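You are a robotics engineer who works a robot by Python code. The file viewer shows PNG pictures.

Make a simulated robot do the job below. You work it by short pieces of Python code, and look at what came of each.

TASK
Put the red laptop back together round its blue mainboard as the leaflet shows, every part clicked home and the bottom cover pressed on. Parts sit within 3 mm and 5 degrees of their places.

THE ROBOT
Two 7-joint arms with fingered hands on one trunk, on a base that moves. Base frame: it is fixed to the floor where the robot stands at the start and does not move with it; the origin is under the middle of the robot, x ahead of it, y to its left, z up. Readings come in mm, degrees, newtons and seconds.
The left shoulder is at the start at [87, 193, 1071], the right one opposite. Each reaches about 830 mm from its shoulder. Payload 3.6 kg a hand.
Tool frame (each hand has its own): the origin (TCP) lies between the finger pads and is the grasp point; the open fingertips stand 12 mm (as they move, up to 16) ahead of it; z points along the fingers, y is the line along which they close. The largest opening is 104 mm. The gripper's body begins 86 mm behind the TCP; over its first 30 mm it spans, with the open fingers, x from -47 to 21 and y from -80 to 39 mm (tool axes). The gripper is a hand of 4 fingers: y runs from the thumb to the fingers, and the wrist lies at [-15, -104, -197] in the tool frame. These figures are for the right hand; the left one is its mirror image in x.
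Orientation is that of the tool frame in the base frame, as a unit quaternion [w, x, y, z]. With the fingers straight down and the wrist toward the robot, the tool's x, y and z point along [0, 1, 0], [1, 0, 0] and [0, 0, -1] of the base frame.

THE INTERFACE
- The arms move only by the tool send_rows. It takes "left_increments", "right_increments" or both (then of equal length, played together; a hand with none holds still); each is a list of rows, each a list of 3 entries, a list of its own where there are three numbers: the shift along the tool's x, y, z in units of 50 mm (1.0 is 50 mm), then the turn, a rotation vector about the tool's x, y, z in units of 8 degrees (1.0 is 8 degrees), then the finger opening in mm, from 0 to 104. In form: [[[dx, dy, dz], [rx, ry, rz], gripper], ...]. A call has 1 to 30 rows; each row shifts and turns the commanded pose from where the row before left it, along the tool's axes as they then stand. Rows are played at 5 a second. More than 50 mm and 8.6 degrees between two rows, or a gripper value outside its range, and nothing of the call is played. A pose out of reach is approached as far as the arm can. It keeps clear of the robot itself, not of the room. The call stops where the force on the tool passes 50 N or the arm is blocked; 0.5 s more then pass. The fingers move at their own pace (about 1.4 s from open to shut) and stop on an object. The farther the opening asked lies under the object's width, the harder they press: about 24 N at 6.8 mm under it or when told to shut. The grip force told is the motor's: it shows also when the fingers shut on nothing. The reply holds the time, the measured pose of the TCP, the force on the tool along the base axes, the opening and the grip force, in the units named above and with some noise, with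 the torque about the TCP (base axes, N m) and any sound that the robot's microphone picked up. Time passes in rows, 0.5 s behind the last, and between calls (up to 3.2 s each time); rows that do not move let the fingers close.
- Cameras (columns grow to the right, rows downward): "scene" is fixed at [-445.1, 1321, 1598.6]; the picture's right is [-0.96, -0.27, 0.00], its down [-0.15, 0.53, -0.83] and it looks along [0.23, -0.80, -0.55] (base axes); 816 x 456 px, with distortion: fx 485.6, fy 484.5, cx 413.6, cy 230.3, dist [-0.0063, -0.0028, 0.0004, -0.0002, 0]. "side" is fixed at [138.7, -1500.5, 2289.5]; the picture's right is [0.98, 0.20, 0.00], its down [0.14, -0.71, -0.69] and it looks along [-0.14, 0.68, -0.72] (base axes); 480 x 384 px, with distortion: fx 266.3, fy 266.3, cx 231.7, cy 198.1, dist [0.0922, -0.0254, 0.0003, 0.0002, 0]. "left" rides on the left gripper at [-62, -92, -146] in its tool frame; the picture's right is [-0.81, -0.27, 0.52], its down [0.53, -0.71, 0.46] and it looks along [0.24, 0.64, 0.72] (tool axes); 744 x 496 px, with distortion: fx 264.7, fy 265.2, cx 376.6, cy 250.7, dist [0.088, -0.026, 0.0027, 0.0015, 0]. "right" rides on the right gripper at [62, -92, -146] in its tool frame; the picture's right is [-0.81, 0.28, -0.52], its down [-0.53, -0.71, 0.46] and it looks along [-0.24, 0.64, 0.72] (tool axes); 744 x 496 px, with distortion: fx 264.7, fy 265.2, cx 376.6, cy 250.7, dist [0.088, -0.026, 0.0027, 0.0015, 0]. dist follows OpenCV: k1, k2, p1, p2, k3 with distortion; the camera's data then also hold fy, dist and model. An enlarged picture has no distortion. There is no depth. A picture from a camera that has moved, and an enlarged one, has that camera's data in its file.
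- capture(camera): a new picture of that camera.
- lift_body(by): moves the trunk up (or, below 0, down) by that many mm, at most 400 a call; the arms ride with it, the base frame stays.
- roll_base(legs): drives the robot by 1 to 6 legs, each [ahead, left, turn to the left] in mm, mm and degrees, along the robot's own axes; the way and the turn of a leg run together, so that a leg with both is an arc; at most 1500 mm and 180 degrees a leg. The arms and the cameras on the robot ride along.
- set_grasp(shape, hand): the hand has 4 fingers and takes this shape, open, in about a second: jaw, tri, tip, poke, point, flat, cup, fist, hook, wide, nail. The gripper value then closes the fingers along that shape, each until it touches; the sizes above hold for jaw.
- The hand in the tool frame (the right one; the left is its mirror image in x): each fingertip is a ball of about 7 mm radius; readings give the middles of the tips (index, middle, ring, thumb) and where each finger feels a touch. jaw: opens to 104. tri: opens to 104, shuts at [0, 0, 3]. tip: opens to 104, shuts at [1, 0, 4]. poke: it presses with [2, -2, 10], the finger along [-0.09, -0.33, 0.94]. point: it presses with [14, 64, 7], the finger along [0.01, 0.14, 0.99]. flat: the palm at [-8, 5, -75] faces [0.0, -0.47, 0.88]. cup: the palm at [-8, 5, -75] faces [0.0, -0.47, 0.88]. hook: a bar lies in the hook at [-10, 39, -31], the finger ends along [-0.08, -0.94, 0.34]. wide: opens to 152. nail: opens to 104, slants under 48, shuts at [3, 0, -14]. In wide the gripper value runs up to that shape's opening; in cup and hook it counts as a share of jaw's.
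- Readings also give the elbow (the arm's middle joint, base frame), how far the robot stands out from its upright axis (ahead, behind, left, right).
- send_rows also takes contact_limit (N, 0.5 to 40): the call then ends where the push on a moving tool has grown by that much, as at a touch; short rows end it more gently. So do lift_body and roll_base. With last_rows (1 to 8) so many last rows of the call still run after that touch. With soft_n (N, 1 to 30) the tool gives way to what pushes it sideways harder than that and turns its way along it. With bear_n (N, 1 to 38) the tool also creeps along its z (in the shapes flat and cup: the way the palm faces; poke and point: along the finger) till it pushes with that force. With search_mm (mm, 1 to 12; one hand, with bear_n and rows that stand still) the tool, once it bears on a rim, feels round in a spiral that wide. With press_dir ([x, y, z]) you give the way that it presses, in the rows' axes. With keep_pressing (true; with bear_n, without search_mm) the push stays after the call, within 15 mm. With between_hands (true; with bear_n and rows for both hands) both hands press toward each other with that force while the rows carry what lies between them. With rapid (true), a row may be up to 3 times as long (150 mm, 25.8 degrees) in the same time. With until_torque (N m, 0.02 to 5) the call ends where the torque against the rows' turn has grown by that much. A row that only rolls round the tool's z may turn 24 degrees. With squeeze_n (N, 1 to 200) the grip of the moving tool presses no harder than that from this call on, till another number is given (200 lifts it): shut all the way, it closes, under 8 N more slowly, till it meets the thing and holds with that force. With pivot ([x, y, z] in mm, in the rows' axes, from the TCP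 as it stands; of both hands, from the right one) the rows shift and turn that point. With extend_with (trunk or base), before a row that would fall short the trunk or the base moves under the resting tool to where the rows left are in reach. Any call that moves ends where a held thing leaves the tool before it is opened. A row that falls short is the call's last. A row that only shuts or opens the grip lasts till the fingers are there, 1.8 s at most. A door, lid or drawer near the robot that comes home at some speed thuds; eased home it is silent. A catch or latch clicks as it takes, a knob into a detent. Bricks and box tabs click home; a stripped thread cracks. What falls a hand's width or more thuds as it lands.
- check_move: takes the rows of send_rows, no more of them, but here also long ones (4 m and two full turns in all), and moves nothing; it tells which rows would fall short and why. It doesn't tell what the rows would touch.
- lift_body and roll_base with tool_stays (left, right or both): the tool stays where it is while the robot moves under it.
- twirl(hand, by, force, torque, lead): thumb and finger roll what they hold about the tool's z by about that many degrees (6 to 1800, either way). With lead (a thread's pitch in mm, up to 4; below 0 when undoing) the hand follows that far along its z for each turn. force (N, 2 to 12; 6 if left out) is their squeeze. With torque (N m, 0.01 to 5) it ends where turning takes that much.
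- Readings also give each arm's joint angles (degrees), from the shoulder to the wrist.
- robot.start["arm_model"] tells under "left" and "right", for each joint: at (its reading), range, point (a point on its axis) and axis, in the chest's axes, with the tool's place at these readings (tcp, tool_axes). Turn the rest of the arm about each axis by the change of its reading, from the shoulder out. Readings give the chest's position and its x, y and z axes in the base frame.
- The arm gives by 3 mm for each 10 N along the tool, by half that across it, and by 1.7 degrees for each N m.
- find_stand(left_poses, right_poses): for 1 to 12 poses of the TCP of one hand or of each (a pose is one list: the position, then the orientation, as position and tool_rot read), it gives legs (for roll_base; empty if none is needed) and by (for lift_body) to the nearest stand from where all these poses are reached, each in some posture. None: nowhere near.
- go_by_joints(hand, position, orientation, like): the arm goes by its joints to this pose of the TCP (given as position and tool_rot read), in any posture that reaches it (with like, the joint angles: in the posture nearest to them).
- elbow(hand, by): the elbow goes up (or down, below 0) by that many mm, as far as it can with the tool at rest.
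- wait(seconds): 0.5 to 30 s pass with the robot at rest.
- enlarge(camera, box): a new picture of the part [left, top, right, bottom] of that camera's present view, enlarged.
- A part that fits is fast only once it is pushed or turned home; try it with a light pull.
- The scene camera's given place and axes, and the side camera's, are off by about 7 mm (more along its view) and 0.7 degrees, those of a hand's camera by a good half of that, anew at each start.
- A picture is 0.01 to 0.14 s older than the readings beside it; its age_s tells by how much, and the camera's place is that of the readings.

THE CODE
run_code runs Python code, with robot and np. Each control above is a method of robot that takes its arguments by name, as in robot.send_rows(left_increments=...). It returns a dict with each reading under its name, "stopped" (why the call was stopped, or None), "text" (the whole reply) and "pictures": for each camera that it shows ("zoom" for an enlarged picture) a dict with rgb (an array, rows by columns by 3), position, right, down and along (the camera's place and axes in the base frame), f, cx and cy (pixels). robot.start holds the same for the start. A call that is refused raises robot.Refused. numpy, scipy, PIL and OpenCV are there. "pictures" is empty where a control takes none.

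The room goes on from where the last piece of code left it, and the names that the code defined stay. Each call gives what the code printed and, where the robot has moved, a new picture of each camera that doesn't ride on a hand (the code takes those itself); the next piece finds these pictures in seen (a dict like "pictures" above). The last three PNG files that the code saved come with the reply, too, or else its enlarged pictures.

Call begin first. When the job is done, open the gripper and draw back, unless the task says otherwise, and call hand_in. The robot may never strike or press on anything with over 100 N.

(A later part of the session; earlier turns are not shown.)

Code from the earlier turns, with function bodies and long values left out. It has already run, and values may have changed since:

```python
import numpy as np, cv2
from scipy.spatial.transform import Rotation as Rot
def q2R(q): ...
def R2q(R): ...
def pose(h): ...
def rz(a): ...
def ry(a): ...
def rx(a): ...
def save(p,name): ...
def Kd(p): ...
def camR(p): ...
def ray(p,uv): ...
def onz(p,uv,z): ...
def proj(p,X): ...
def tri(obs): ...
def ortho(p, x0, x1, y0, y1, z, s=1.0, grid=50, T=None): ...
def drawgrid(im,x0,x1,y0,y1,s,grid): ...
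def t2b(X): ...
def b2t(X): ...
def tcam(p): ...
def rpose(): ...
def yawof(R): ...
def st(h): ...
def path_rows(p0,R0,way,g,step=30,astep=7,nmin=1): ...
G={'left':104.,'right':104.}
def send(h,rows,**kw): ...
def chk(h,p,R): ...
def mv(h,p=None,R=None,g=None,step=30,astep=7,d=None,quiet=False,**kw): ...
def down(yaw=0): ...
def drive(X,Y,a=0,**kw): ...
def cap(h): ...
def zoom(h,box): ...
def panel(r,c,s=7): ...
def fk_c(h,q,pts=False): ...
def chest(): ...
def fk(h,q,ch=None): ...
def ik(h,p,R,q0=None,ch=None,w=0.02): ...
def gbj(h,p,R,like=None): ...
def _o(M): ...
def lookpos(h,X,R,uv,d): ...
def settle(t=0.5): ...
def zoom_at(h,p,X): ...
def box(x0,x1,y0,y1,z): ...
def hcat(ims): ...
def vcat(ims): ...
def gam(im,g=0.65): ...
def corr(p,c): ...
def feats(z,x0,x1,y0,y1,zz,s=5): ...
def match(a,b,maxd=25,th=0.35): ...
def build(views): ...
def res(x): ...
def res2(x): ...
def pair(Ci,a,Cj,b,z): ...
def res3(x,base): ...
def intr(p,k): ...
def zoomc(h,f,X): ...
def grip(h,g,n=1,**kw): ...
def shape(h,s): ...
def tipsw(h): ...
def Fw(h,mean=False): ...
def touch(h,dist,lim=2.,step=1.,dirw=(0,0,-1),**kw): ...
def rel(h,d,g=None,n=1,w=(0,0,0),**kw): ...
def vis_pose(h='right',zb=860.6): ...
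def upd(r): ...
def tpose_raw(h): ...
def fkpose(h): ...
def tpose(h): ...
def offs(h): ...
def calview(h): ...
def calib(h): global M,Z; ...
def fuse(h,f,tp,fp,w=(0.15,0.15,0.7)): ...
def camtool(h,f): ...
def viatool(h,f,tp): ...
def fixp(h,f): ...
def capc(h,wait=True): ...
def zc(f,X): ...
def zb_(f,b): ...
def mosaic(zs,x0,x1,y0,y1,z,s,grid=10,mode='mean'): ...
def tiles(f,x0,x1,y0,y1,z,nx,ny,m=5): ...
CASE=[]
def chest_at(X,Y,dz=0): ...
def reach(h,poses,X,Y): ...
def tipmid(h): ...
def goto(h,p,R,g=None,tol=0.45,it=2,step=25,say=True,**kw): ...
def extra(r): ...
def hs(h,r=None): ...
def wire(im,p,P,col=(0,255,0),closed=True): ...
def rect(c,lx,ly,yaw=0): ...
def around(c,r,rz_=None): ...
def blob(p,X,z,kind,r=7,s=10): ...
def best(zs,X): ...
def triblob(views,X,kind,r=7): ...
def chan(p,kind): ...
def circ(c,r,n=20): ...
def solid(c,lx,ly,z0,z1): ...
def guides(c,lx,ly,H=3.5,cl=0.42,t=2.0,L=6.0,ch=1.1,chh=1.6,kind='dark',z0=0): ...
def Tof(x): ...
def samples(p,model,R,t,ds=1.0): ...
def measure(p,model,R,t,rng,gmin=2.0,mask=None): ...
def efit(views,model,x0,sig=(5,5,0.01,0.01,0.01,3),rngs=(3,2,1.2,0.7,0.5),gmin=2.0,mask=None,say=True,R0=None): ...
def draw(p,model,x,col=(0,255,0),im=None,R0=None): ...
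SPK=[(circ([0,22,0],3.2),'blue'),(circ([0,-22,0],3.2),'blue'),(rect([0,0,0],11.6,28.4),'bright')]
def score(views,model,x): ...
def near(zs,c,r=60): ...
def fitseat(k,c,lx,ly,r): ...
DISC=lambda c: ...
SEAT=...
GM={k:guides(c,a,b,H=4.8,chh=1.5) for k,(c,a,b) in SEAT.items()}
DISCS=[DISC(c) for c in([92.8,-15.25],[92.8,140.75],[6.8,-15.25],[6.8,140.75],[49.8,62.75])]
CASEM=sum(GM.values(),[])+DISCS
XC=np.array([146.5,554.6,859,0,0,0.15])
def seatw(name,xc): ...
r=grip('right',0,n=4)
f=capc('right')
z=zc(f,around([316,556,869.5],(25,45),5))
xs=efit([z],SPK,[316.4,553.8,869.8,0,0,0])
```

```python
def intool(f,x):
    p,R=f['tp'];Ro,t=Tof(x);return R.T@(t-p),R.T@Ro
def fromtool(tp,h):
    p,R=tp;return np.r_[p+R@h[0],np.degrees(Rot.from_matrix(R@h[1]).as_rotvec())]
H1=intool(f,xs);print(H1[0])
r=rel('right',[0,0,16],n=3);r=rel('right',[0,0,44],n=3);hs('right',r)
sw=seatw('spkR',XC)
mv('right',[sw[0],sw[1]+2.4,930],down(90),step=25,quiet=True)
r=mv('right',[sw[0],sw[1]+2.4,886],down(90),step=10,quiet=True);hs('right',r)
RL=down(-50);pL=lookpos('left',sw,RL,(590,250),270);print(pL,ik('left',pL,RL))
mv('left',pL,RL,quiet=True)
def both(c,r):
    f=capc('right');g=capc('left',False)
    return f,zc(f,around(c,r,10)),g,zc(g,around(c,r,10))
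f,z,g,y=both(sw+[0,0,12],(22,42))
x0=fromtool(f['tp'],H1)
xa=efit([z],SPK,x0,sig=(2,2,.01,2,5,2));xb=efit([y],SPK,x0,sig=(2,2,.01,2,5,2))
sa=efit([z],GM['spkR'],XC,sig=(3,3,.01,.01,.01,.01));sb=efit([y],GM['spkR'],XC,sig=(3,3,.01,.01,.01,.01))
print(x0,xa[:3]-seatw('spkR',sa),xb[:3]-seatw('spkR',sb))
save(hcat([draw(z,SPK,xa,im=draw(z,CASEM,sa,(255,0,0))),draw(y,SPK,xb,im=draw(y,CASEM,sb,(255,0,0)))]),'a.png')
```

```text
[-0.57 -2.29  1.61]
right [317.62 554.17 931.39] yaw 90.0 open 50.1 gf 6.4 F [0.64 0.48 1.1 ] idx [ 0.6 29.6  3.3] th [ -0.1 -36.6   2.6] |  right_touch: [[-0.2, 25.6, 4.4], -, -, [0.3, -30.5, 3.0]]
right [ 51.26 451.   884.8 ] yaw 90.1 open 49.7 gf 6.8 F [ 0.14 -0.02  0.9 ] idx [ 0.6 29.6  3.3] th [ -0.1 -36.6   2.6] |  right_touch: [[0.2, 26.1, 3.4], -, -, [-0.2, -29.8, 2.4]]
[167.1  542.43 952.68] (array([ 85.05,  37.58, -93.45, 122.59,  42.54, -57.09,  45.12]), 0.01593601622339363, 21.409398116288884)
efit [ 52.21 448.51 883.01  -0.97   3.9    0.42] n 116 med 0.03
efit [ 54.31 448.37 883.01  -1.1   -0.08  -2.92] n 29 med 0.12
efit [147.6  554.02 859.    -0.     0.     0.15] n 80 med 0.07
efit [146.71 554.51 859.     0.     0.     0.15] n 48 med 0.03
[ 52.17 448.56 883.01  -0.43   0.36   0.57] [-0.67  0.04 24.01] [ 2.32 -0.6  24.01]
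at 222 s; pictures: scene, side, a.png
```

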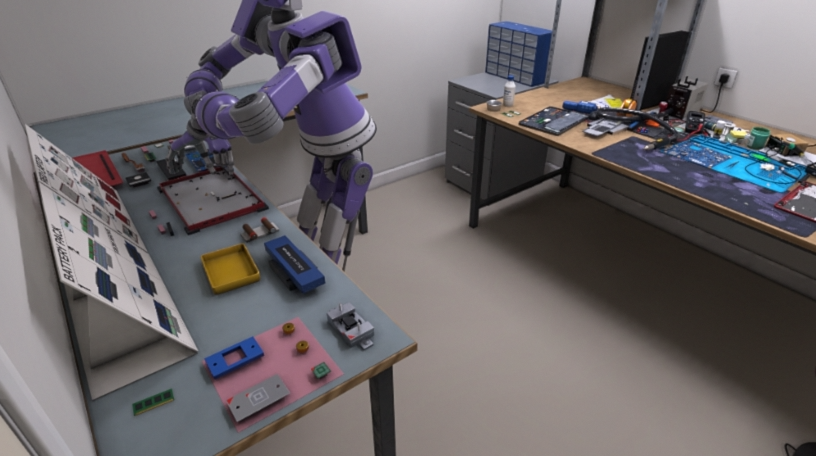

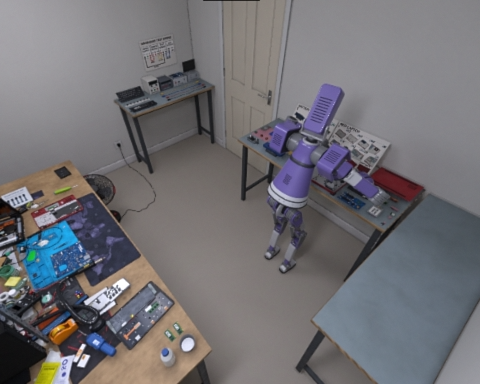

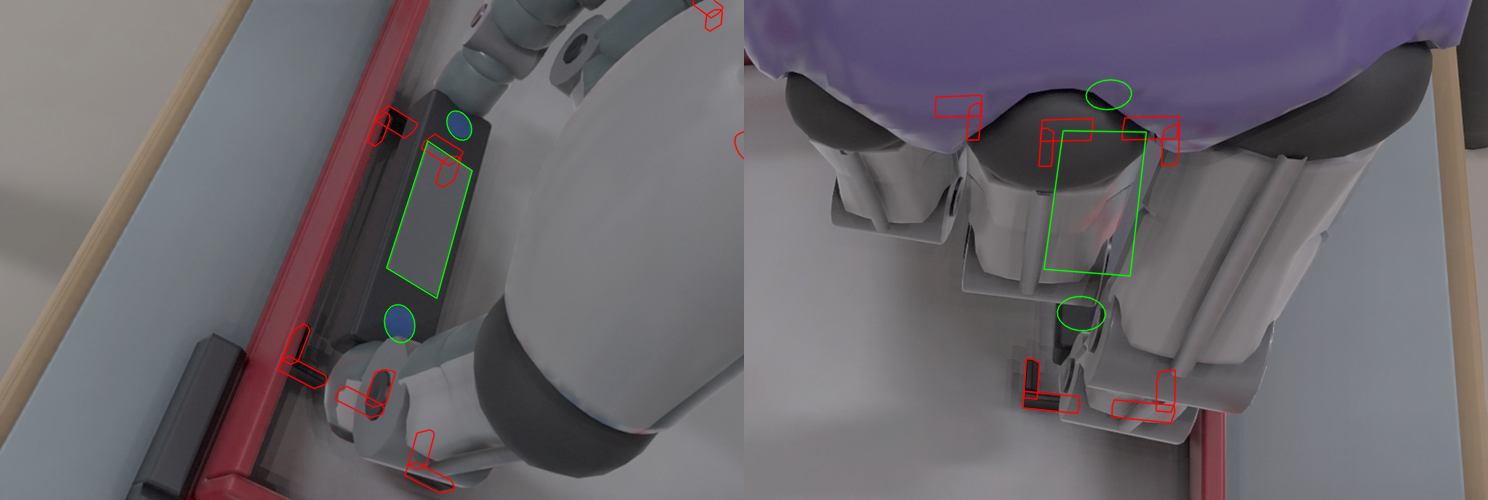

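```python
def gtiles(f,model,x,maxn=6,free=None):
    R,t=Tof(x);C=np.array([pr[0].mean(0) for pr in model])@R.T+t;uv=proj(f,C)
    dep=(C-f['position'])@camR(f)[:,2]
    ok=(dep>30)&(uv[:,0]>12)&(uv[:,0]<732)&(uv[:,1]>12)&(uv[:,1]<484)
    u=uv[:,0] if f['hand']=='right' else 753-uv[:,0]
    ok&=~((u>415)&(uv[:,1]>170)&(uv[:,1]<345+np.maximum(u-480,0)))
    idx=[i for i in np.argsort(dep) if ok[i]];out=[]
    while idx and len(out)<maxn:
        c=uv[idx[0]];I=[i for i in idx if abs(uv[i,0]-c[0])<100 and abs(uv[i,1]-c[1])<65]
        lo=uv[I].min(0);hi=uv[I].max(0);m=(lo+hi)/2;hw=max((hi[0]-lo[0])/2+18,((hi[1]-lo[1])/2+18)*1.49,62)
        m=np.clip(m,[hw,hw/1.49],[743-hw,495-hw/1.49])
        out.append(zb_(f,[m[0]-hw,m[1]-hw/1.49,m[0]+hw,m[1]+hw/1.49]));idx=[i for i in idx if i not in I]
    return out
def loc(f,model,x0,sig=(3,3,1,.05,.05,.2),maxn=6,rngs=(3,2,1.2,0.7,0.5)):
    T=gtiles(f,model,x0,maxn);x=efit(T,model,x0,sig=sig,rngs=rngs);return x,T
def sheet(T,fn,w=496,n=3):
    ims=[cv2.resize(fn(p),(w,int(w*500/744)),interpolation=cv2.INTER_AREA) for p in T]
    return vcat([hcat(ims[i:i+n]) for i in range(0,len(ims),n)])
sc,T=loc(f,CASEM,XC)
print(xa[:3]-seatw('spkR',sc))
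save(vcat([draw(f,CASEM,sc),sheet(T,lambda p:draw(p,CASEM,sc))]),'a.png')
```

```text
efit [147.68 554.58 858.59   0.01   0.     0.23] n 459 med 0.06
[-0.89 -0.39 24.43]
at 222 s; pictures: a.png
```

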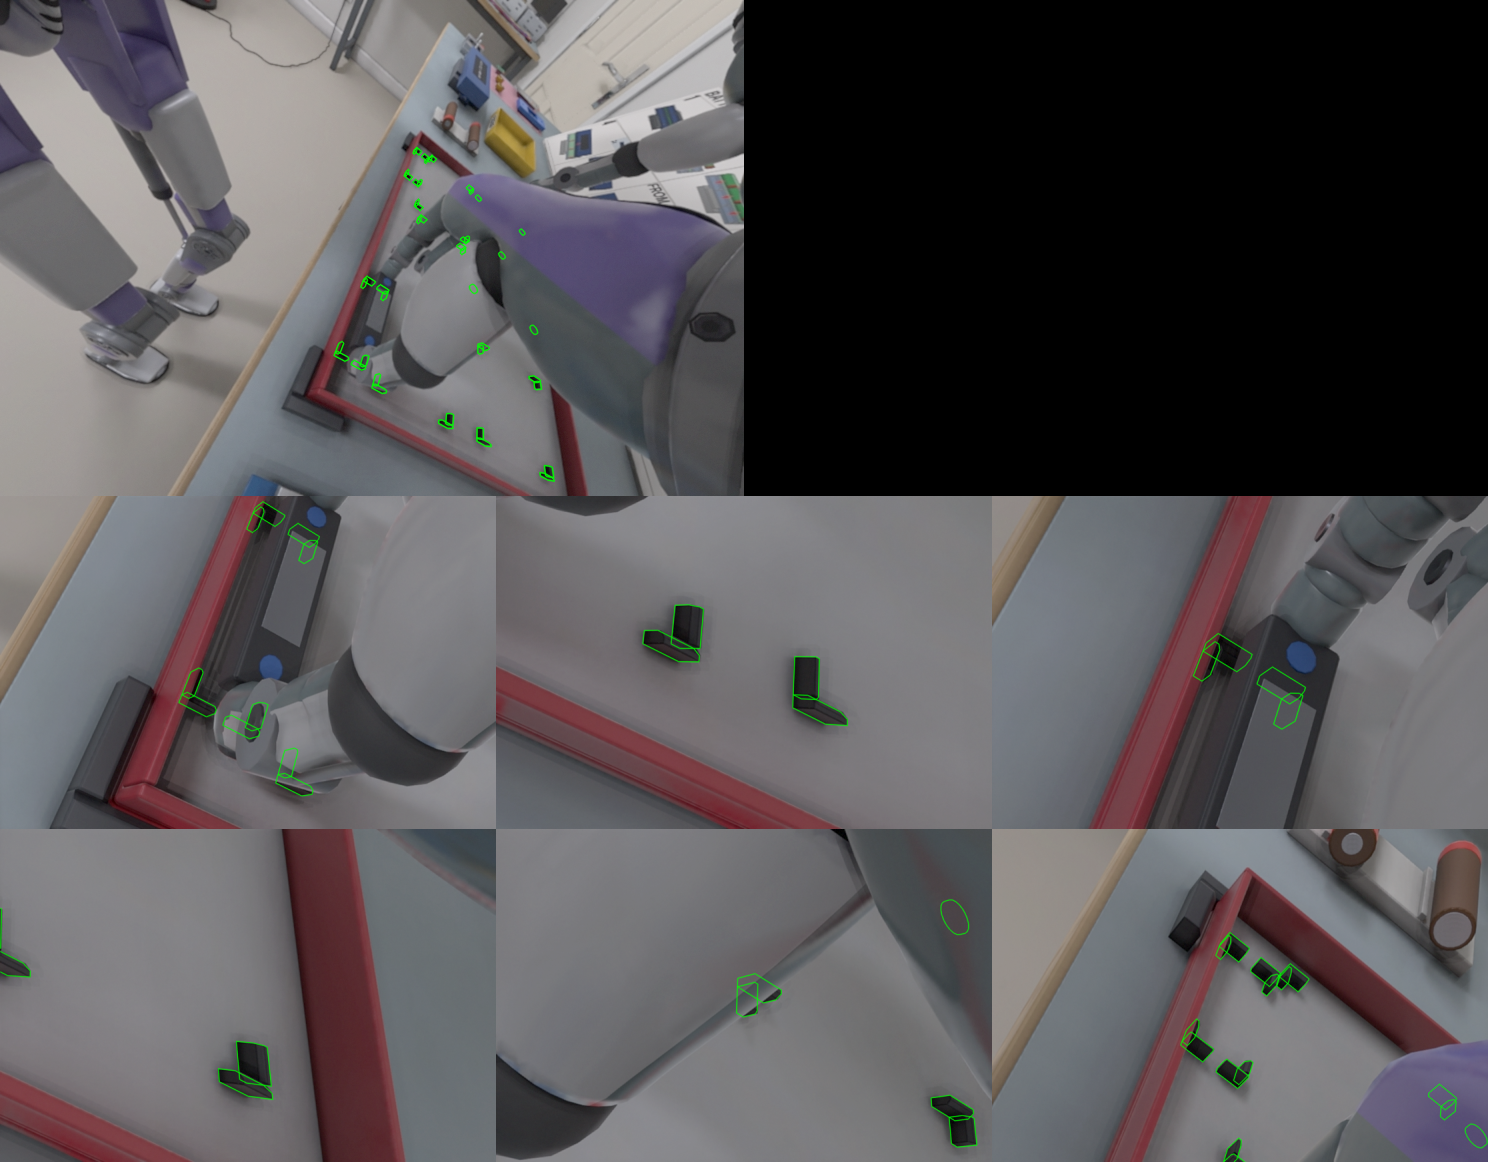

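```python
mv('left',[120,700,1020],down(-30),quiet=True)
rel('right',[1.3,0.4,-7],n=2)
r=touch('right',12,3,0.8);hs('right',r)
f=capc('right');z=zc(f,around(sw+[0,0,8],(22,42),10))
sc,T=loc(f,CASEM,sc)
xa=efit([z],SPK,fromtool(f['tp'],H1),sig=(2,2,.5,2,5,2));print(xa[:3]-seatw('spkR',sc))
save(draw(z,SPK,xa,im=draw(z,CASEM,sc,(255,0,0))),'a.png')
```

```text
left p [ 129.99  673.87 1008.51] yaw -33.5 z [-0. -0. -1.] open 103.3 gf 0.0 F [-1.1  -0.21  0.6 ] M [0.01 0.01 0.  ] J [93.3, 65.4, -95.7, 143.8, 43.7, -60.3, 55.8] stop None
   err 30.2 mm 3.5 deg left hand out of reach, approached as far as the arm can: row 6 (row 6: joint 4 at its end (1 is at the shoulder); short by 31.0 mm and 3.0 degrees) | right_touch: [[0.5, 26.8, 3.7], -, -, [0.1, -30.3, 2.5]]
touch [ 52.63 451.47 871.74] F [1.   0.51 1.7 ] M [ 0.03 -0.01 -0.03] open 49.6 | stopped in row 11 (right hand): the force on the tool changed by as much as was asked; the commanded pose now lies on the row's line, as far along as the tool got | right_touch: [[-0.4, 25.8, 5.1], -, -, [-0.2, -31.4, 4.0]]
right [ 52.63 451.47 871.74] yaw 90.1 open 49.6 gf 6.5 F [1.   0.51 1.7 ] idx [ 0.6 29.6  3.3] th [ -0.1 -36.6   2.6] | stopped in row 11 (right hand): the force on the tool changed by as much as was asked; the commanded pose now lies on th right_touch: [[-0.4, 25.8, 5.1], -, -, [-0.2, -31.4, 4.0]]
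efit [147.67 554.55 858.63   0.01   0.03   0.24] n 375 med 0.05
efit [ 53.22 449.36 870.05  -0.95   3.72   0.38] n 116 med 0.03
[ 0.11  0.49 11.38]
at 227 s; pictures: scene, side, a.png
```

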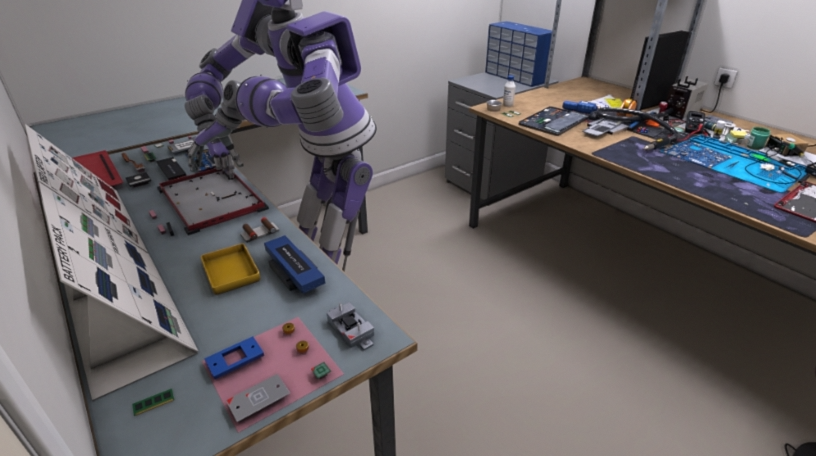

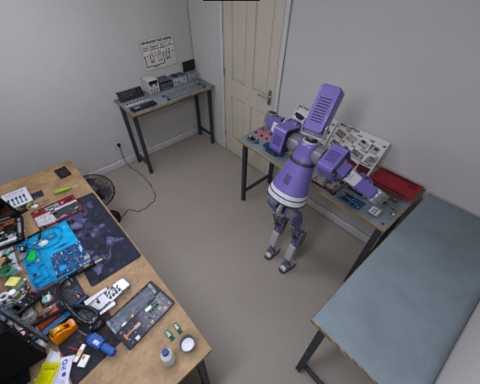

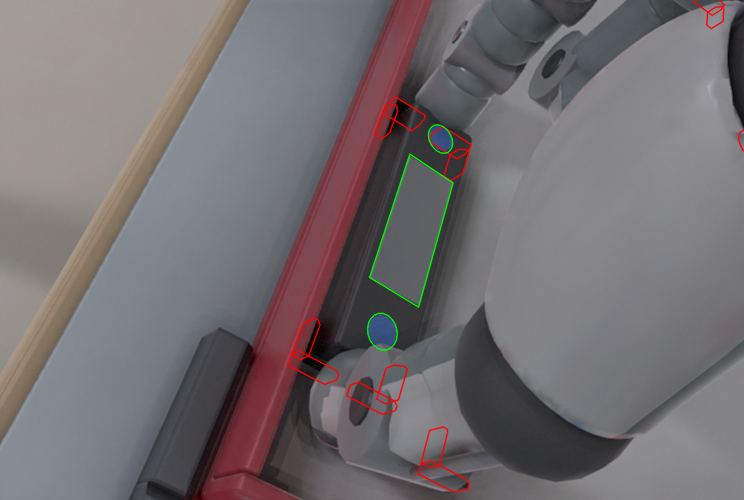

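```python
rel('right',[0,0,0.4])
r=grip('right',64);hs('right',r)
r=rel('right',[0,0,22],n=3);hs('right',r)
f=capc('right');z=zc(f,around(sw+[0,0,8],(22,42),10))
sc,T=loc(f,CASEM,sc)
xa=efit([z],SPK,np.r_[seatw('spkR',sc)+[0,0,9],0,0,0.2],sig=(2,2,2,2,5,2));print(xa[:3]-seatw('spkR',sc))
save(draw(z,SPK,xa,im=draw(z,CASEM,sc,(255,0,0))),'a.png')
r=grip('right',0,squeeze_n=200);hs('right',r)
```

```text
right [ 52.97 451.05 871.3 ] yaw 90.0 open 65.4 gf 0.1 F [-0.18 -0.33  0.62] idx [ 0.5 39.6  4.4] th [  0.4 -39.6   3.1] |  left_mean force: [-0.06, -0.21, 0.0] | right_mean force: [0.15, -0.34, 0.62]
right [ 52.31 450.75 893.83] yaw 90.0 open 65.5 gf 0.1 F [-0.16 -0.12 -0.4 ] idx [ 0.5 39.6  4.4] th [  0.4 -39.6   3.1] |  
efit [147.82 554.56 858.74  -0.02   0.05   0.2 ] n 549 med 0.06
efit [ 53.96 449.87 867.35   0.57   3.76   0.44] n 118 med 0.03
[0.77 0.95 8.5 ]
right [ 52.6  450.87 894.21] yaw 90.1 open 0.1 gf 9.4 F [ 0.24  0.05 -0.05] idx [1.7 4.7 3.3] th [-0.3 -8.2  4.4] |  left_mean force: [-0.03, 0.15, -0.1] | right_mean force: [0.1, 0.22, -0.05]
at 233 s; pictures: scene, side, a.png
```

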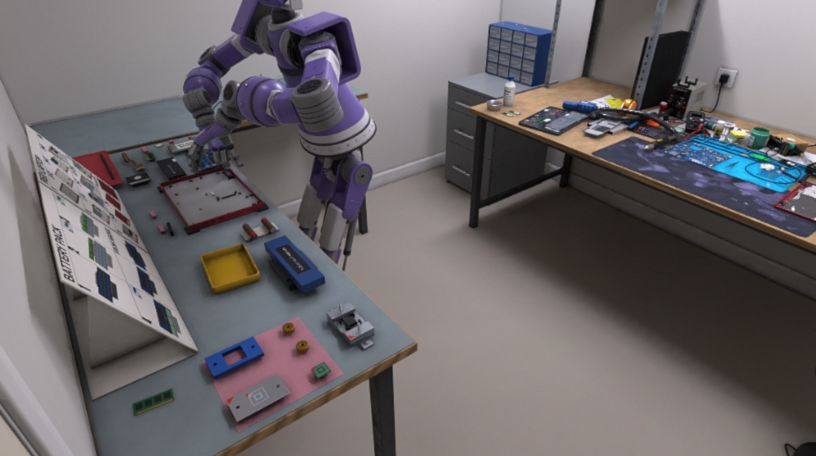

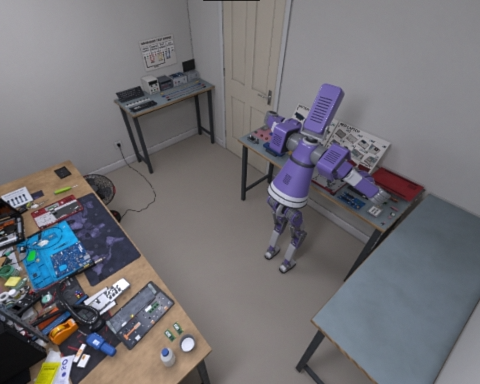

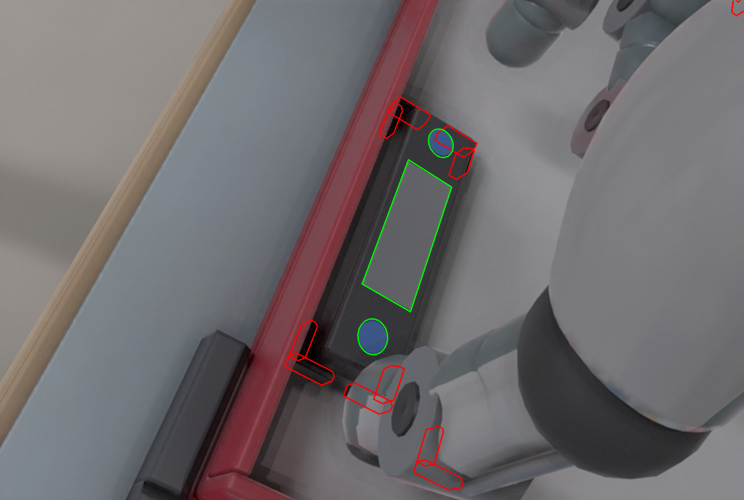

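```python
rel('right',[1.3,0,-11],n=2)
r=touch('right',8,3,0.8)
for i in range(5):
    r=rel('right',[0,0,-1],n=2);print(tpose('right')[0],Fw('right'),extra(r))
    if 'click' in r['text'] or Fw('right')[2]>20: break
print(r['text'][-400:])
```

```text
touch [ 54.02 450.93 878.18] F [ 0.64 -0.02  0.2 ] M [0.01 0.01 0.03] open 0.1 | stopped in row 9 (right hand): the force on the tool changed by as much as was asked; the commanded pose now lies on the row's line, as far along as the tool got | heard: snap
[ 53.62 450.84 877.88] [-0.34  0.12  2.1 ] right_touch: [-, -, -, [-1.9, -0.8, -1.5]]
[ 54.26 450.68 877.85] [-1.62 -0.35  5.8 ] right_touch: [-, -, -, [-2.2, -0.2, -0.1]]
[ 53.75 450.77 877.7 ] [-0.58 -0.06  5.4 ] right_touch: [-, -, -, [-2.6, 0.2, 0.2]]
[ 54.66 451.57 878.76] [-1.84 -2.53 11.3 ] right_touch: [-, -, -, [-2.7, 0.3, 2.6]]
[ 54.76 451.47 878.65] [-0.94 -3.23 13.7 ] right_touch: [-, -, -, [-2.3, 0.0, 2.6]]
, 60.5, -67.9, 126.2, 72.3, -50.2, -36.1]
right_elbow: [744.4, -229.0, 1133.6]
right joints allow a turn about the tool's z of: [140.0, -220.0]
trunk travel left (down, up): [-500.0, 36.0]
robot x, y, heading: [305.7, -60.8, 52.5]
stands out: [421.0, 260.0, 526.0, 520.0]
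chest position: [312.5, -51.3, 1283.8]
chest axes: [[0.5877, 0.7654, -0.2623], [-0.7932, 0.609, 0.0001], [0.1598, 0.208, 0.965]]
at 240 s; pictures: scene, side
```

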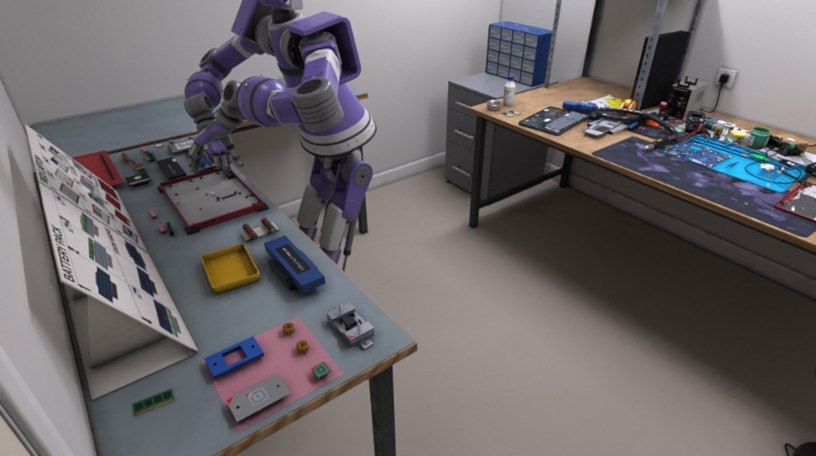

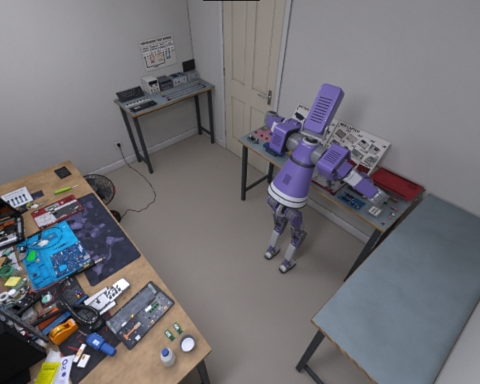

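```python
rel('right',[0,0,70],n=4)
mv('left',[130,860,1060],down(-20),quiet=True)
Rside=ry(-90)
for k in (0,1,2):
    p=best(CASE[k][1],[292,674,859]);x2=efit([p],SPK,[291.5,674,858.7,0,0,-4.3],sig=(4,4,.01,.01,.01,3),R0=Rside,rngs=(4,3,2,1,.6))
R2=rz(-4.3)@ry(-45)@down(90)
grip('right',72)
c2=np.array([296,674,861.])
mv('right',[170,560,960],down(90),quiet=True)
r=mv('right',c2-R2[:,2]*55,R2);
f=capc('right');z=zc(f,around([294,674,859],(22,42),10))
x2=efit([z],SPK,[291.5,674,858.7,0,0,-4.3],sig=(4,4,.01,.01,.01,3),R0=Rside,rngs=(4,3,2,1,.6));print(f['tp'][0])
save(hcat([gam(f),draw(z,SPK,x2,R0=Rside)]),'a.png')
```

```text
left p [ 132.04  701.56 1014.62] yaw -32.0 z [-0. -0. -1.] open 103.3 gf 0.0 F [ 1.48 -0.13  0.8 ] M [ 0.02 -0.02 -0.01] J [94.2, 71.3, -94.9, 143.9, 47.3, -57.9, 51.5] stop None
   err 164.8 mm 12.0 deg left hand out of reach, approached as far as the arm can: row 2 (row 2: joint 4 at its end (1 is at the shoulder); short by 27.0 mm and 2.0 degrees)
efit [291.43 675.43 858.7   -0.    -0.    -4.82] n 118 med 0.08
efit [291.29 674.58 858.7   -0.    -0.    -4.8 ] n 108 med 0.07
efit [291.81 674.31 858.7   -0.    -0.    -4.99] n 118 med 0.07
right p [258.16 677.36 899.06] yaw 85.4 z [ 0.71 -0.06 -0.71] open 70.7 gf 0.0 F [-0.54 -0.28 -0.1 ] M [ 0.   -0.04 -0.02] J [55.2, 14.9, -74.5, 97.9, 7.5, -49.1, -15.4] stop None
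   err 1.3 mm 0.3 deg 
efit [291.94 674.14 858.7   -0.     0.    -5.32] n 116 med 0.08
[258.06 677.68 899.49]
at 248 s; pictures: scene, side, a.png
```

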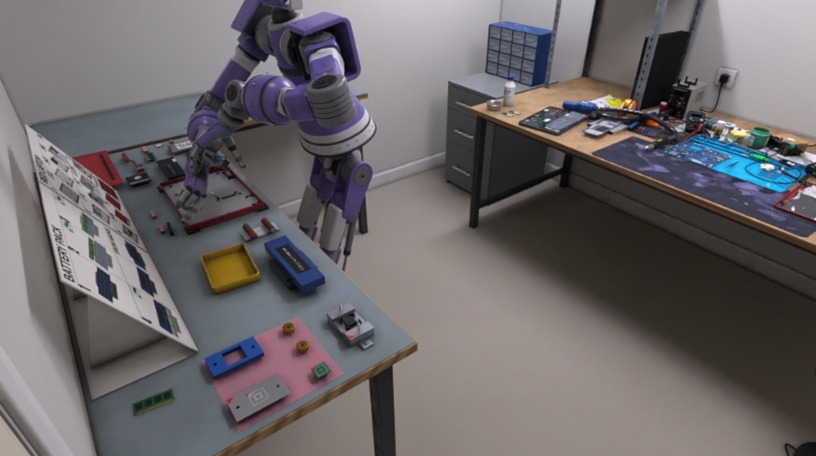

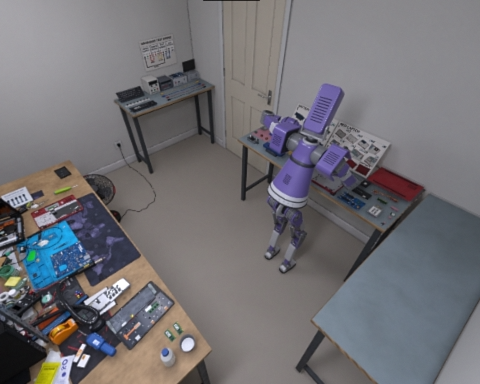

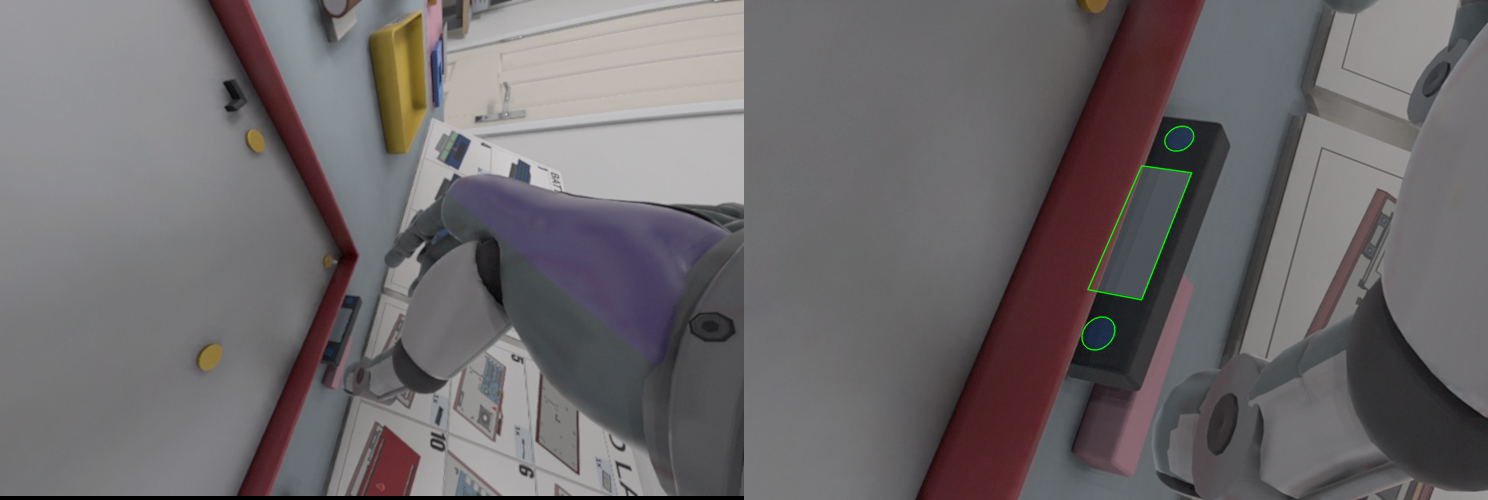

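```python
lib14=r'''
class Miss(Exception): pass
def mv(h,p=None,R=None,g=None,step=30,astep=7,d=None,quiet=True,strict=True,**kw):
    p0,R0=tpose(h)
    if p is None: p=p0.copy()
    p=np.array(p,float)
    if d is not None: p=p+np.array(d,float)
    if R is None: R=R0
    if g is None: g=G[h]
    rows=path_rows(p0,R0,[(p,R)],g,step,astep)
    if strict and len(rows)<=30 and len(rows)>2:
        t=robot.check_move(**{h+'_increments':rows})['text']
        if not t.startswith('every row'): print(t[:600]); raise Miss('check')
    for i in range(0,len(rows),30):
        r=send(h,rows[i:i+30],**kw)
        if r['stopped']: break
    p1,R1=tpose(h)
    e=np.linalg.norm(p1-p);ea=np.degrees(np.linalg.norm(Rot.from_matrix(R1.T@R).as_rotvec()))
    if not quiet or r['stopped'] or e>4 or 'heard' in r['text']: st(h); print('   err %.1f mm %.1f deg'%(e,ea), extra(r))
    if strict and (e>8 or r['stopped']): raise Miss('move')
    return r
'''
open('lib14.py','w').write(lib14); exec(lib14)
mv('left',[190,800,1030],down(-30));mv('left',[170,960,1060],down(-10),quiet=False)
R2=rz(-5)@ry(-45)@down(90)
cen=x2[:3]+rz(-5)@np.array([4.5,0,2.0])
tgt=cen-R2@np.array([0.2,-1.5,3.3])
print(tgt)
mv('right',tgt-R2[:,2]*22,R2,step=15)
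r=mv('right',tgt,R2,step=3,contact_limit=3,strict=False);hs('right',r)
r=grip('right',0,squeeze_n=7);r=grip('right',0,n=3);hs('right',r)
f=capc('right');z=zc(f,around([294,674,859],(22,42),10));save(gam(z),'a.png')
```

```text
left p [ 171.45  959.98 1060.13] yaw -10.0 z [ 0.  0. -1.] open 103.3 gf 0.1 F [ 0.56 -0.08  0.4 ] M [-0.03  0.02  0.02] J [98.9, 101.0, -88.1, 120.8, 80.4, -49.2, 13.4] stop None
   err 1.5 mm 0.3 deg 
[294.37 675.44 863.17]
right [295.6  674.93 863.77] yaw 84.9 open 70.7 gf 0.0 F [-0.12  0.66  0.3 ] idx [ 0.5 43.3  3.9] th [  0.1 -44.    2.8] |  
right [295.28 675.31 864.29] yaw 84.9 open 51.6 gf 6.8 F [ 0.14 -0.05  0.25] idx [ 0.7 33.3  4.3] th [  0.6 -33.4   3.4] |  left_mean force: [0.16, -0.02, 0.04] | right_mean force: [0.12, 0.08, 0.25] | right_touch: [[0.6, 29.1, 3.8], -, -, [0.0, -27.3, 2.5]]
at 257 s; pictures: scene, side, a.png
```

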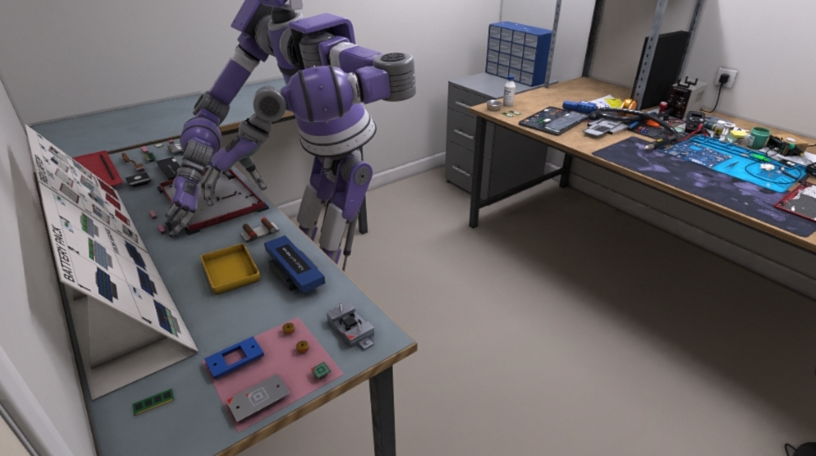

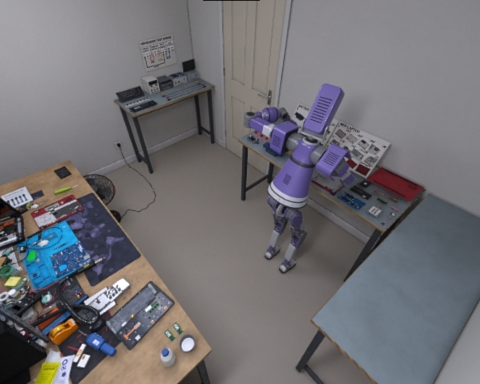

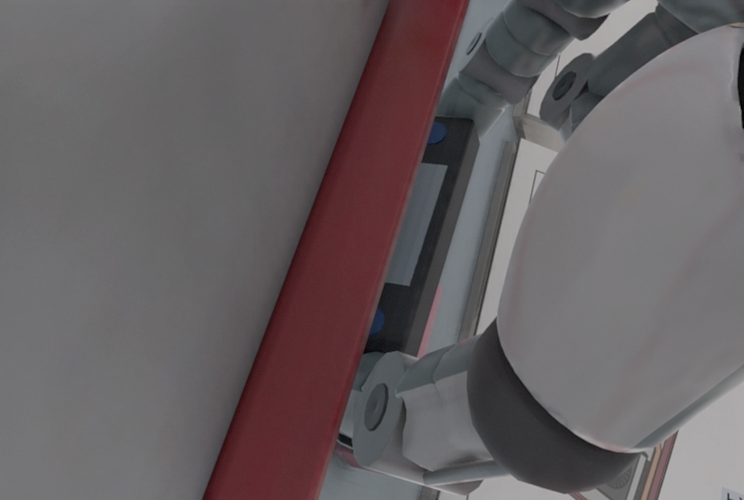

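```python
rel('right',[0,0,16],n=3);r=rel('right',[0,0,44],n=3);hs('right',r)
R3=ry(22)@down(90)
mv('right',[140,560,930],down(90),step=20,astep=5)
mv('right',[105,510,900],R3,step=15,astep=5)
mv('right',[105,510,878],R3,step=10)
f=capc('right');z=zc(f,around([105,510,872],(22,42),10));a=gam(z)
r=touch('right',14,2,0.8);hs('right',r)
r=grip('right',68);hs('right',r)
mv('right',[105,510,900],R3,step=10)
mv('right',[105,510,910],down(90))
f=capc('right');z=zc(f,around([105,510,868],(22,42),10))
xs=efit([z],SPK,[103,511,868,0,0,0],sig=(8,8,.01,.01,.01,6),rngs=(6,4,3,2,1,.6))
save(hcat([a,draw(z,SPK,xs)]),'a.png')
```

```text
right [294.77 674.38 923.31] yaw 84.8 open 51.6 gf 7.1 F [ 0.5  0.  -0.6] idx [ 0.7 33.3  4.3] th [  0.6 -33.4   3.4] |  right_touch: [[0.7, 29.2, 3.2], -, -, [0.0, -27.3, 2.9]]
touch [104.01 510.66 871.12] F [-0.97  0.77  0.4 ] M [-0.06 -0.02 -0.03] open 51.6 | stopped in row 12 (right hand): the force on the tool changed by as much as was asked; the commanded pose now lies on the row's line, as far along as the tool got | right_touch: [[1.2, 28.8, 3.6], -, -, [-1.1, -28.3, 4.4]]
right [104.01 510.66 871.12] yaw 89.8 open 51.6 gf 6.9 F [-0.97  0.77  0.4 ] idx [ 0.7 33.3  4.3] th [  0.6 -33.4   3.4] | stopped in row 12 (right hand): the force on the tool changed by as much as was asked; the commanded pose now lies on th right_touch: [[1.2, 28.8, 3.6], -, -, [-1.1, -28.3, 4.4]]
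right [104.15 510.63 871.01] yaw 89.9 open 68.0 gf 0.1 F [-0.08  0.13  0.46] idx [-0.1 40.9  3.9] th [  0.1 -41.6   3.5] |  left_mean force: [0.02, 0.18, -0.09] | right_mean force: [-0.15, 0.01, 0.46]
efit [103.94 511.48 868.    -0.     0.    -1.25] n 118 med 0.14
at 272 s; pictures: scene, side, a.png
```

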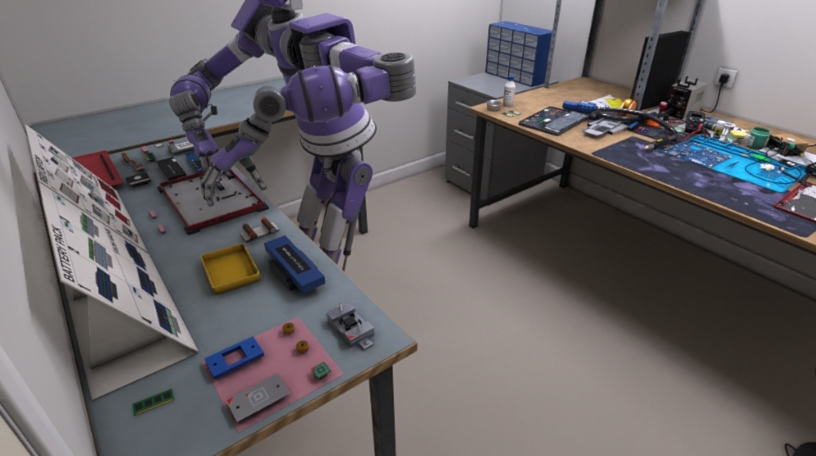

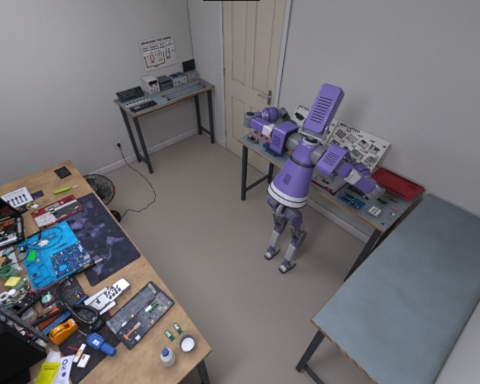

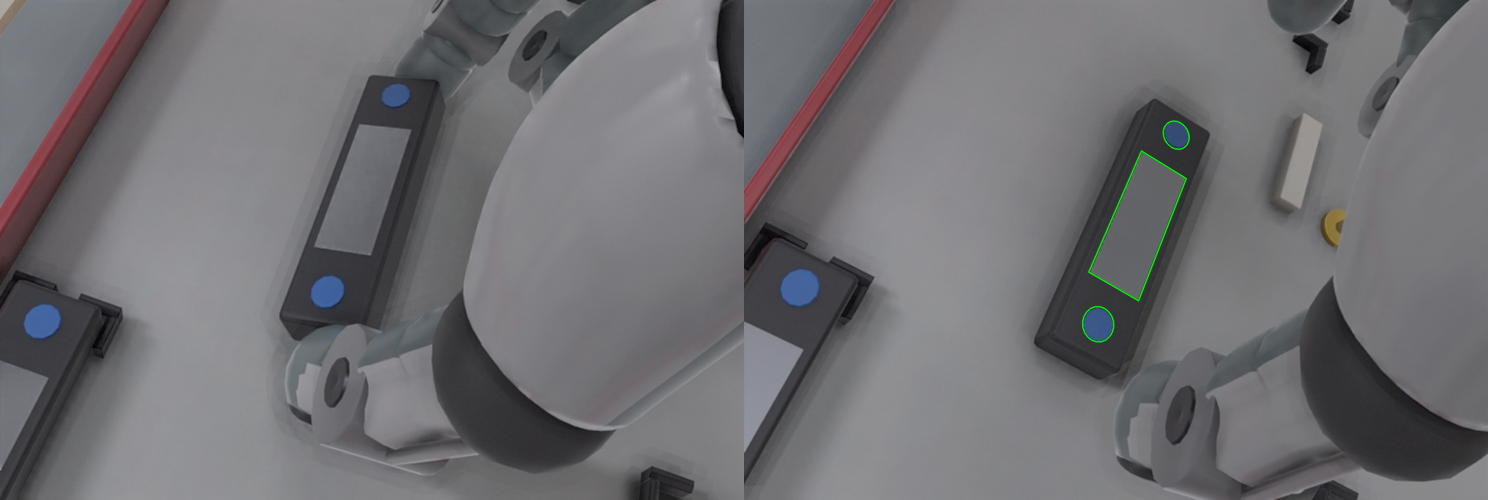

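```python
R2=down(90+xs[5]);tgt=xs[:3]-R2@np.array([0.3,-0.5,0]);tgt[2]=876
mv('right',tgt,R2,step=10)
r=touch('right',8,2,0.7)
rel('right',[0,0,0.4])
r=grip('right',0,squeeze_n=7);r=grip('right',0,n=3);hs('right',r)
f=capc('right');z=zc(f,around([105,510,868],(22,42),10))
sc,T=loc(f,CASEM,XC)
xs=efit([z],SPK,[xs[0],xs[1],sc[2]+9,0,0,xs[5]],sig=(3,3,.01,.01,.01,3));H2=intool(f,xs);print(H2[0])
rel('right',[0,0,12],n=3);r=rel('right',[0,0,28],n=3);hs('right',r)
def place_pose(Hh,c,yaw):
    R=rz(yaw)@Hh[1].T;return np.array(c,float)-R@Hh[0],R
sw=seatw('spkL',XC)
p,R=place_pose(H2,sw+[0,0,9+45],0.2);mv('right',p,R,step=20)
p,R=place_pose(H2,sw+[0,0,9+14],0.2);mv('right',p,R,step=10)
f=capc('right');z=zc(f,around(sw+[0,0,12],(22,42),10))
sc,T=loc(f,CASEM,XC)
xa=efit([z],SPK,fromtool(f['tp'],H2),sig=(2,2,.01,2,.01,2));d=xa[:3]-seatw('spkL',sc);print(d)
save(hcat([draw(f,CASEM,sc),draw(z,SPK,xa,im=draw(z,CASEM,sc,(255,0,0)))]),'a.png')
```

```text
touch [104.31 511.64 870.74] F [ 0.36  0.02 -0.1 ] M [0.02 0.02 0.03] open 68.0 | stopped in row 9 (right hand): the force on the tool changed by as much as was asked; the commanded pose now lies on the row's line, as far along as the tool got | right_touch: [[3.0, 44.9, 12.1], -, -, -]
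right [104.7  512.12 871.35] yaw 89.0 open 51.0 gf 7.1 F [-0.04  0.4   1.78] idx [ 0.7 31.6  3.7] th [ -0.1 -33.9   3. ] |  left_mean force: [-0.27, 0.02, -0.03] | right_mean force: [-0.34, 0.21, 1.78] | right_touch: [[0.6, 28.2, 5.7], -, -, [0.2, -28.7, 3.1]]
efit [147.75 555.46 858.92   0.     0.04   0.2 ] n 671 med 0.06
efit [104.28 512.33 867.92   0.     0.    -1.23] n 118 med 0.09
[0.29 0.22 3.63]
right [103.47 510.58 909.99] yaw 89.0 open 50.8 gf 6.4 F [ 1.24  0.19 -0.6 ] idx [ 0.7 31.6  3.7] th [ -0.1 -33.9   3. ] |  right_touch: [[-0.2, 28.0, 4.9], -, -, [-0.1, -27.6, 3.0]]
efit [147.62 554.17 859.55  -0.03   0.     0.18] n 344 med 0.08
efit [ 50.12 658.93 882.38   0.48   0.25   0.3 ] n 118 med 0.11
[-2.17 -0.24 22.89]
at 284 s; pictures: scene, side, a.png
```

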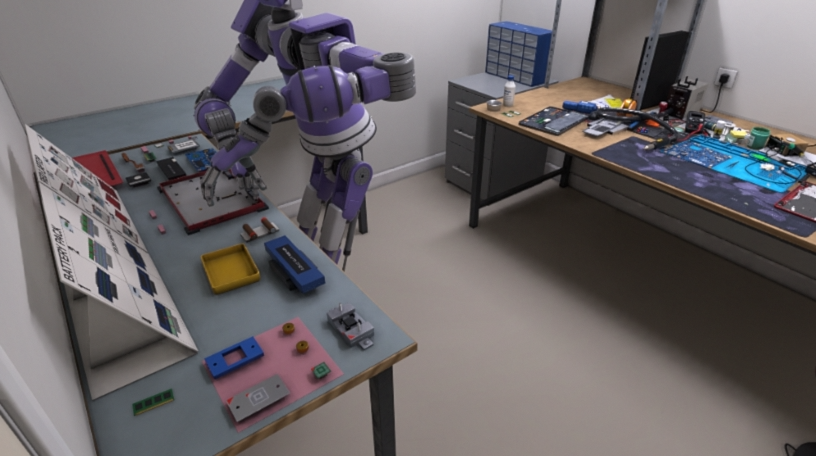

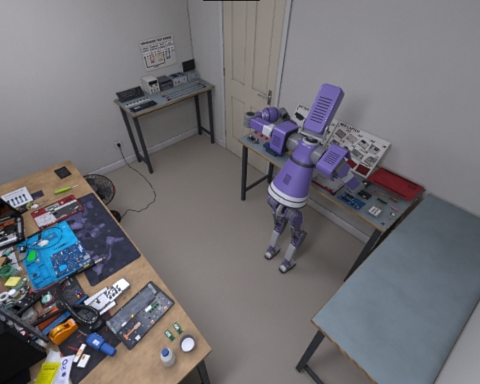

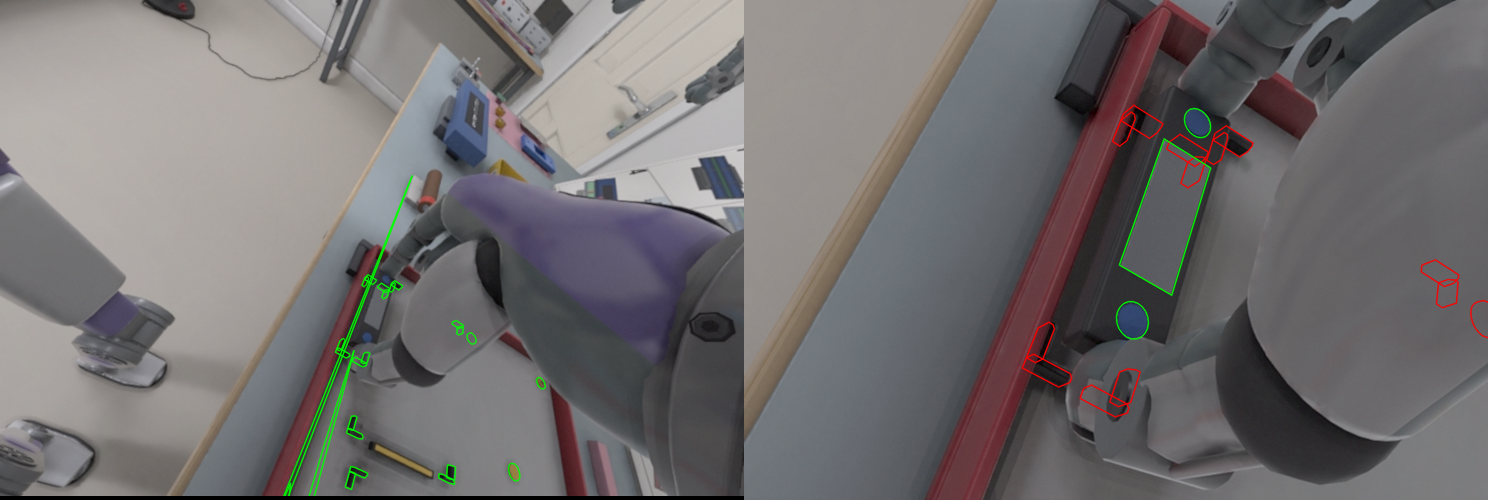

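```python
rel('right',[2.0,0.1,-6],n=2)
r=touch('right',11,3,0.8)
f=capc('right');z=zc(f,around(sw+[0,0,8],(22,42),10))
sc,T=loc(f,CASEM,sc)
xa=efit([z],SPK,fromtool(f['tp'],H2),sig=(2,2,1,2,.01,2));d=xa[:3]-seatw('spkL',sc);print(d)
a=draw(z,SPK,xa,im=draw(z,CASEM,sc,(255,0,0)))
def press(h,dist,F=8,step=0.8):
    r=touch(h,dist,3,step);snap='heard' in r['text'];n=0
    while not snap and Fw(h)[2]<F and n<14:
        r=rel(h,[0,0,-1],n=2);n+=1;print('  ',tpose(h)[0],Fw(h),extra(r));snap='heard' in r['text']
    return snap
if d[2]<12.5:
    rel('right',[0,0,0.3]);r=grip('right',64);hs('right',r)
    r=rel('right',[0,0,20],n=3);r=grip('right',0,squeeze_n=200)
    rel('right',[0.7,1.5,-8],n=2);print(press('right',10,10))
    rel('right',[0,0,50],n=3)
f=capc('right');z=zc(f,around(sw+[0,0,8],(22,42),10));save(hcat([a,gam(z)]),'a.png')
```

```text
touch [ 53.08 659.65 874.86] F [0.12 0.34 1.5 ] M [-0.02 -0.02 -0.03] open 50.9 | stopped in row 9 (right hand): the force on the tool changed by as much as was asked; the commanded pose now lies on the row's line, as far along as the tool got | right_touch: [[-0.7, 28.3, 3.4], -, -, [0.2, -27.4, 2.7]]
efit [148.04 554.37 859.22  -0.06   0.01   0.15] n 257 med 0.09
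efit [ 53.42 660.61 870.43   1.1    0.22   0.7 ] n 118 med 0.08
[ 0.65  1.19 11.3 ]
right [ 52.71 658.57 875.77] yaw 90.5 open 65.5 gf 0.1 F [-0.03  0.43  0.19] idx [ 0.3 39.5  3.8] th [  0.8 -40.2   2.9] |  left_mean force: [0.04, -0.04, -0.02] | right_mean force: [-0.36, 0.24, 0.19]
touch [ 53.64 660.22 876.18] F [0.58 0.56 0.8 ] M [-0.01  0.01 -0.01] open 0.2 | None | 
   [ 53.65 660.1  875.38] [ 0.06 -0.58  0.5 ] 
   [ 53.68 660.34 875.47] [-0.39 -0.8   3.1 ] heard: snap
True
at 300 s; pictures: scene, side, a.png
```

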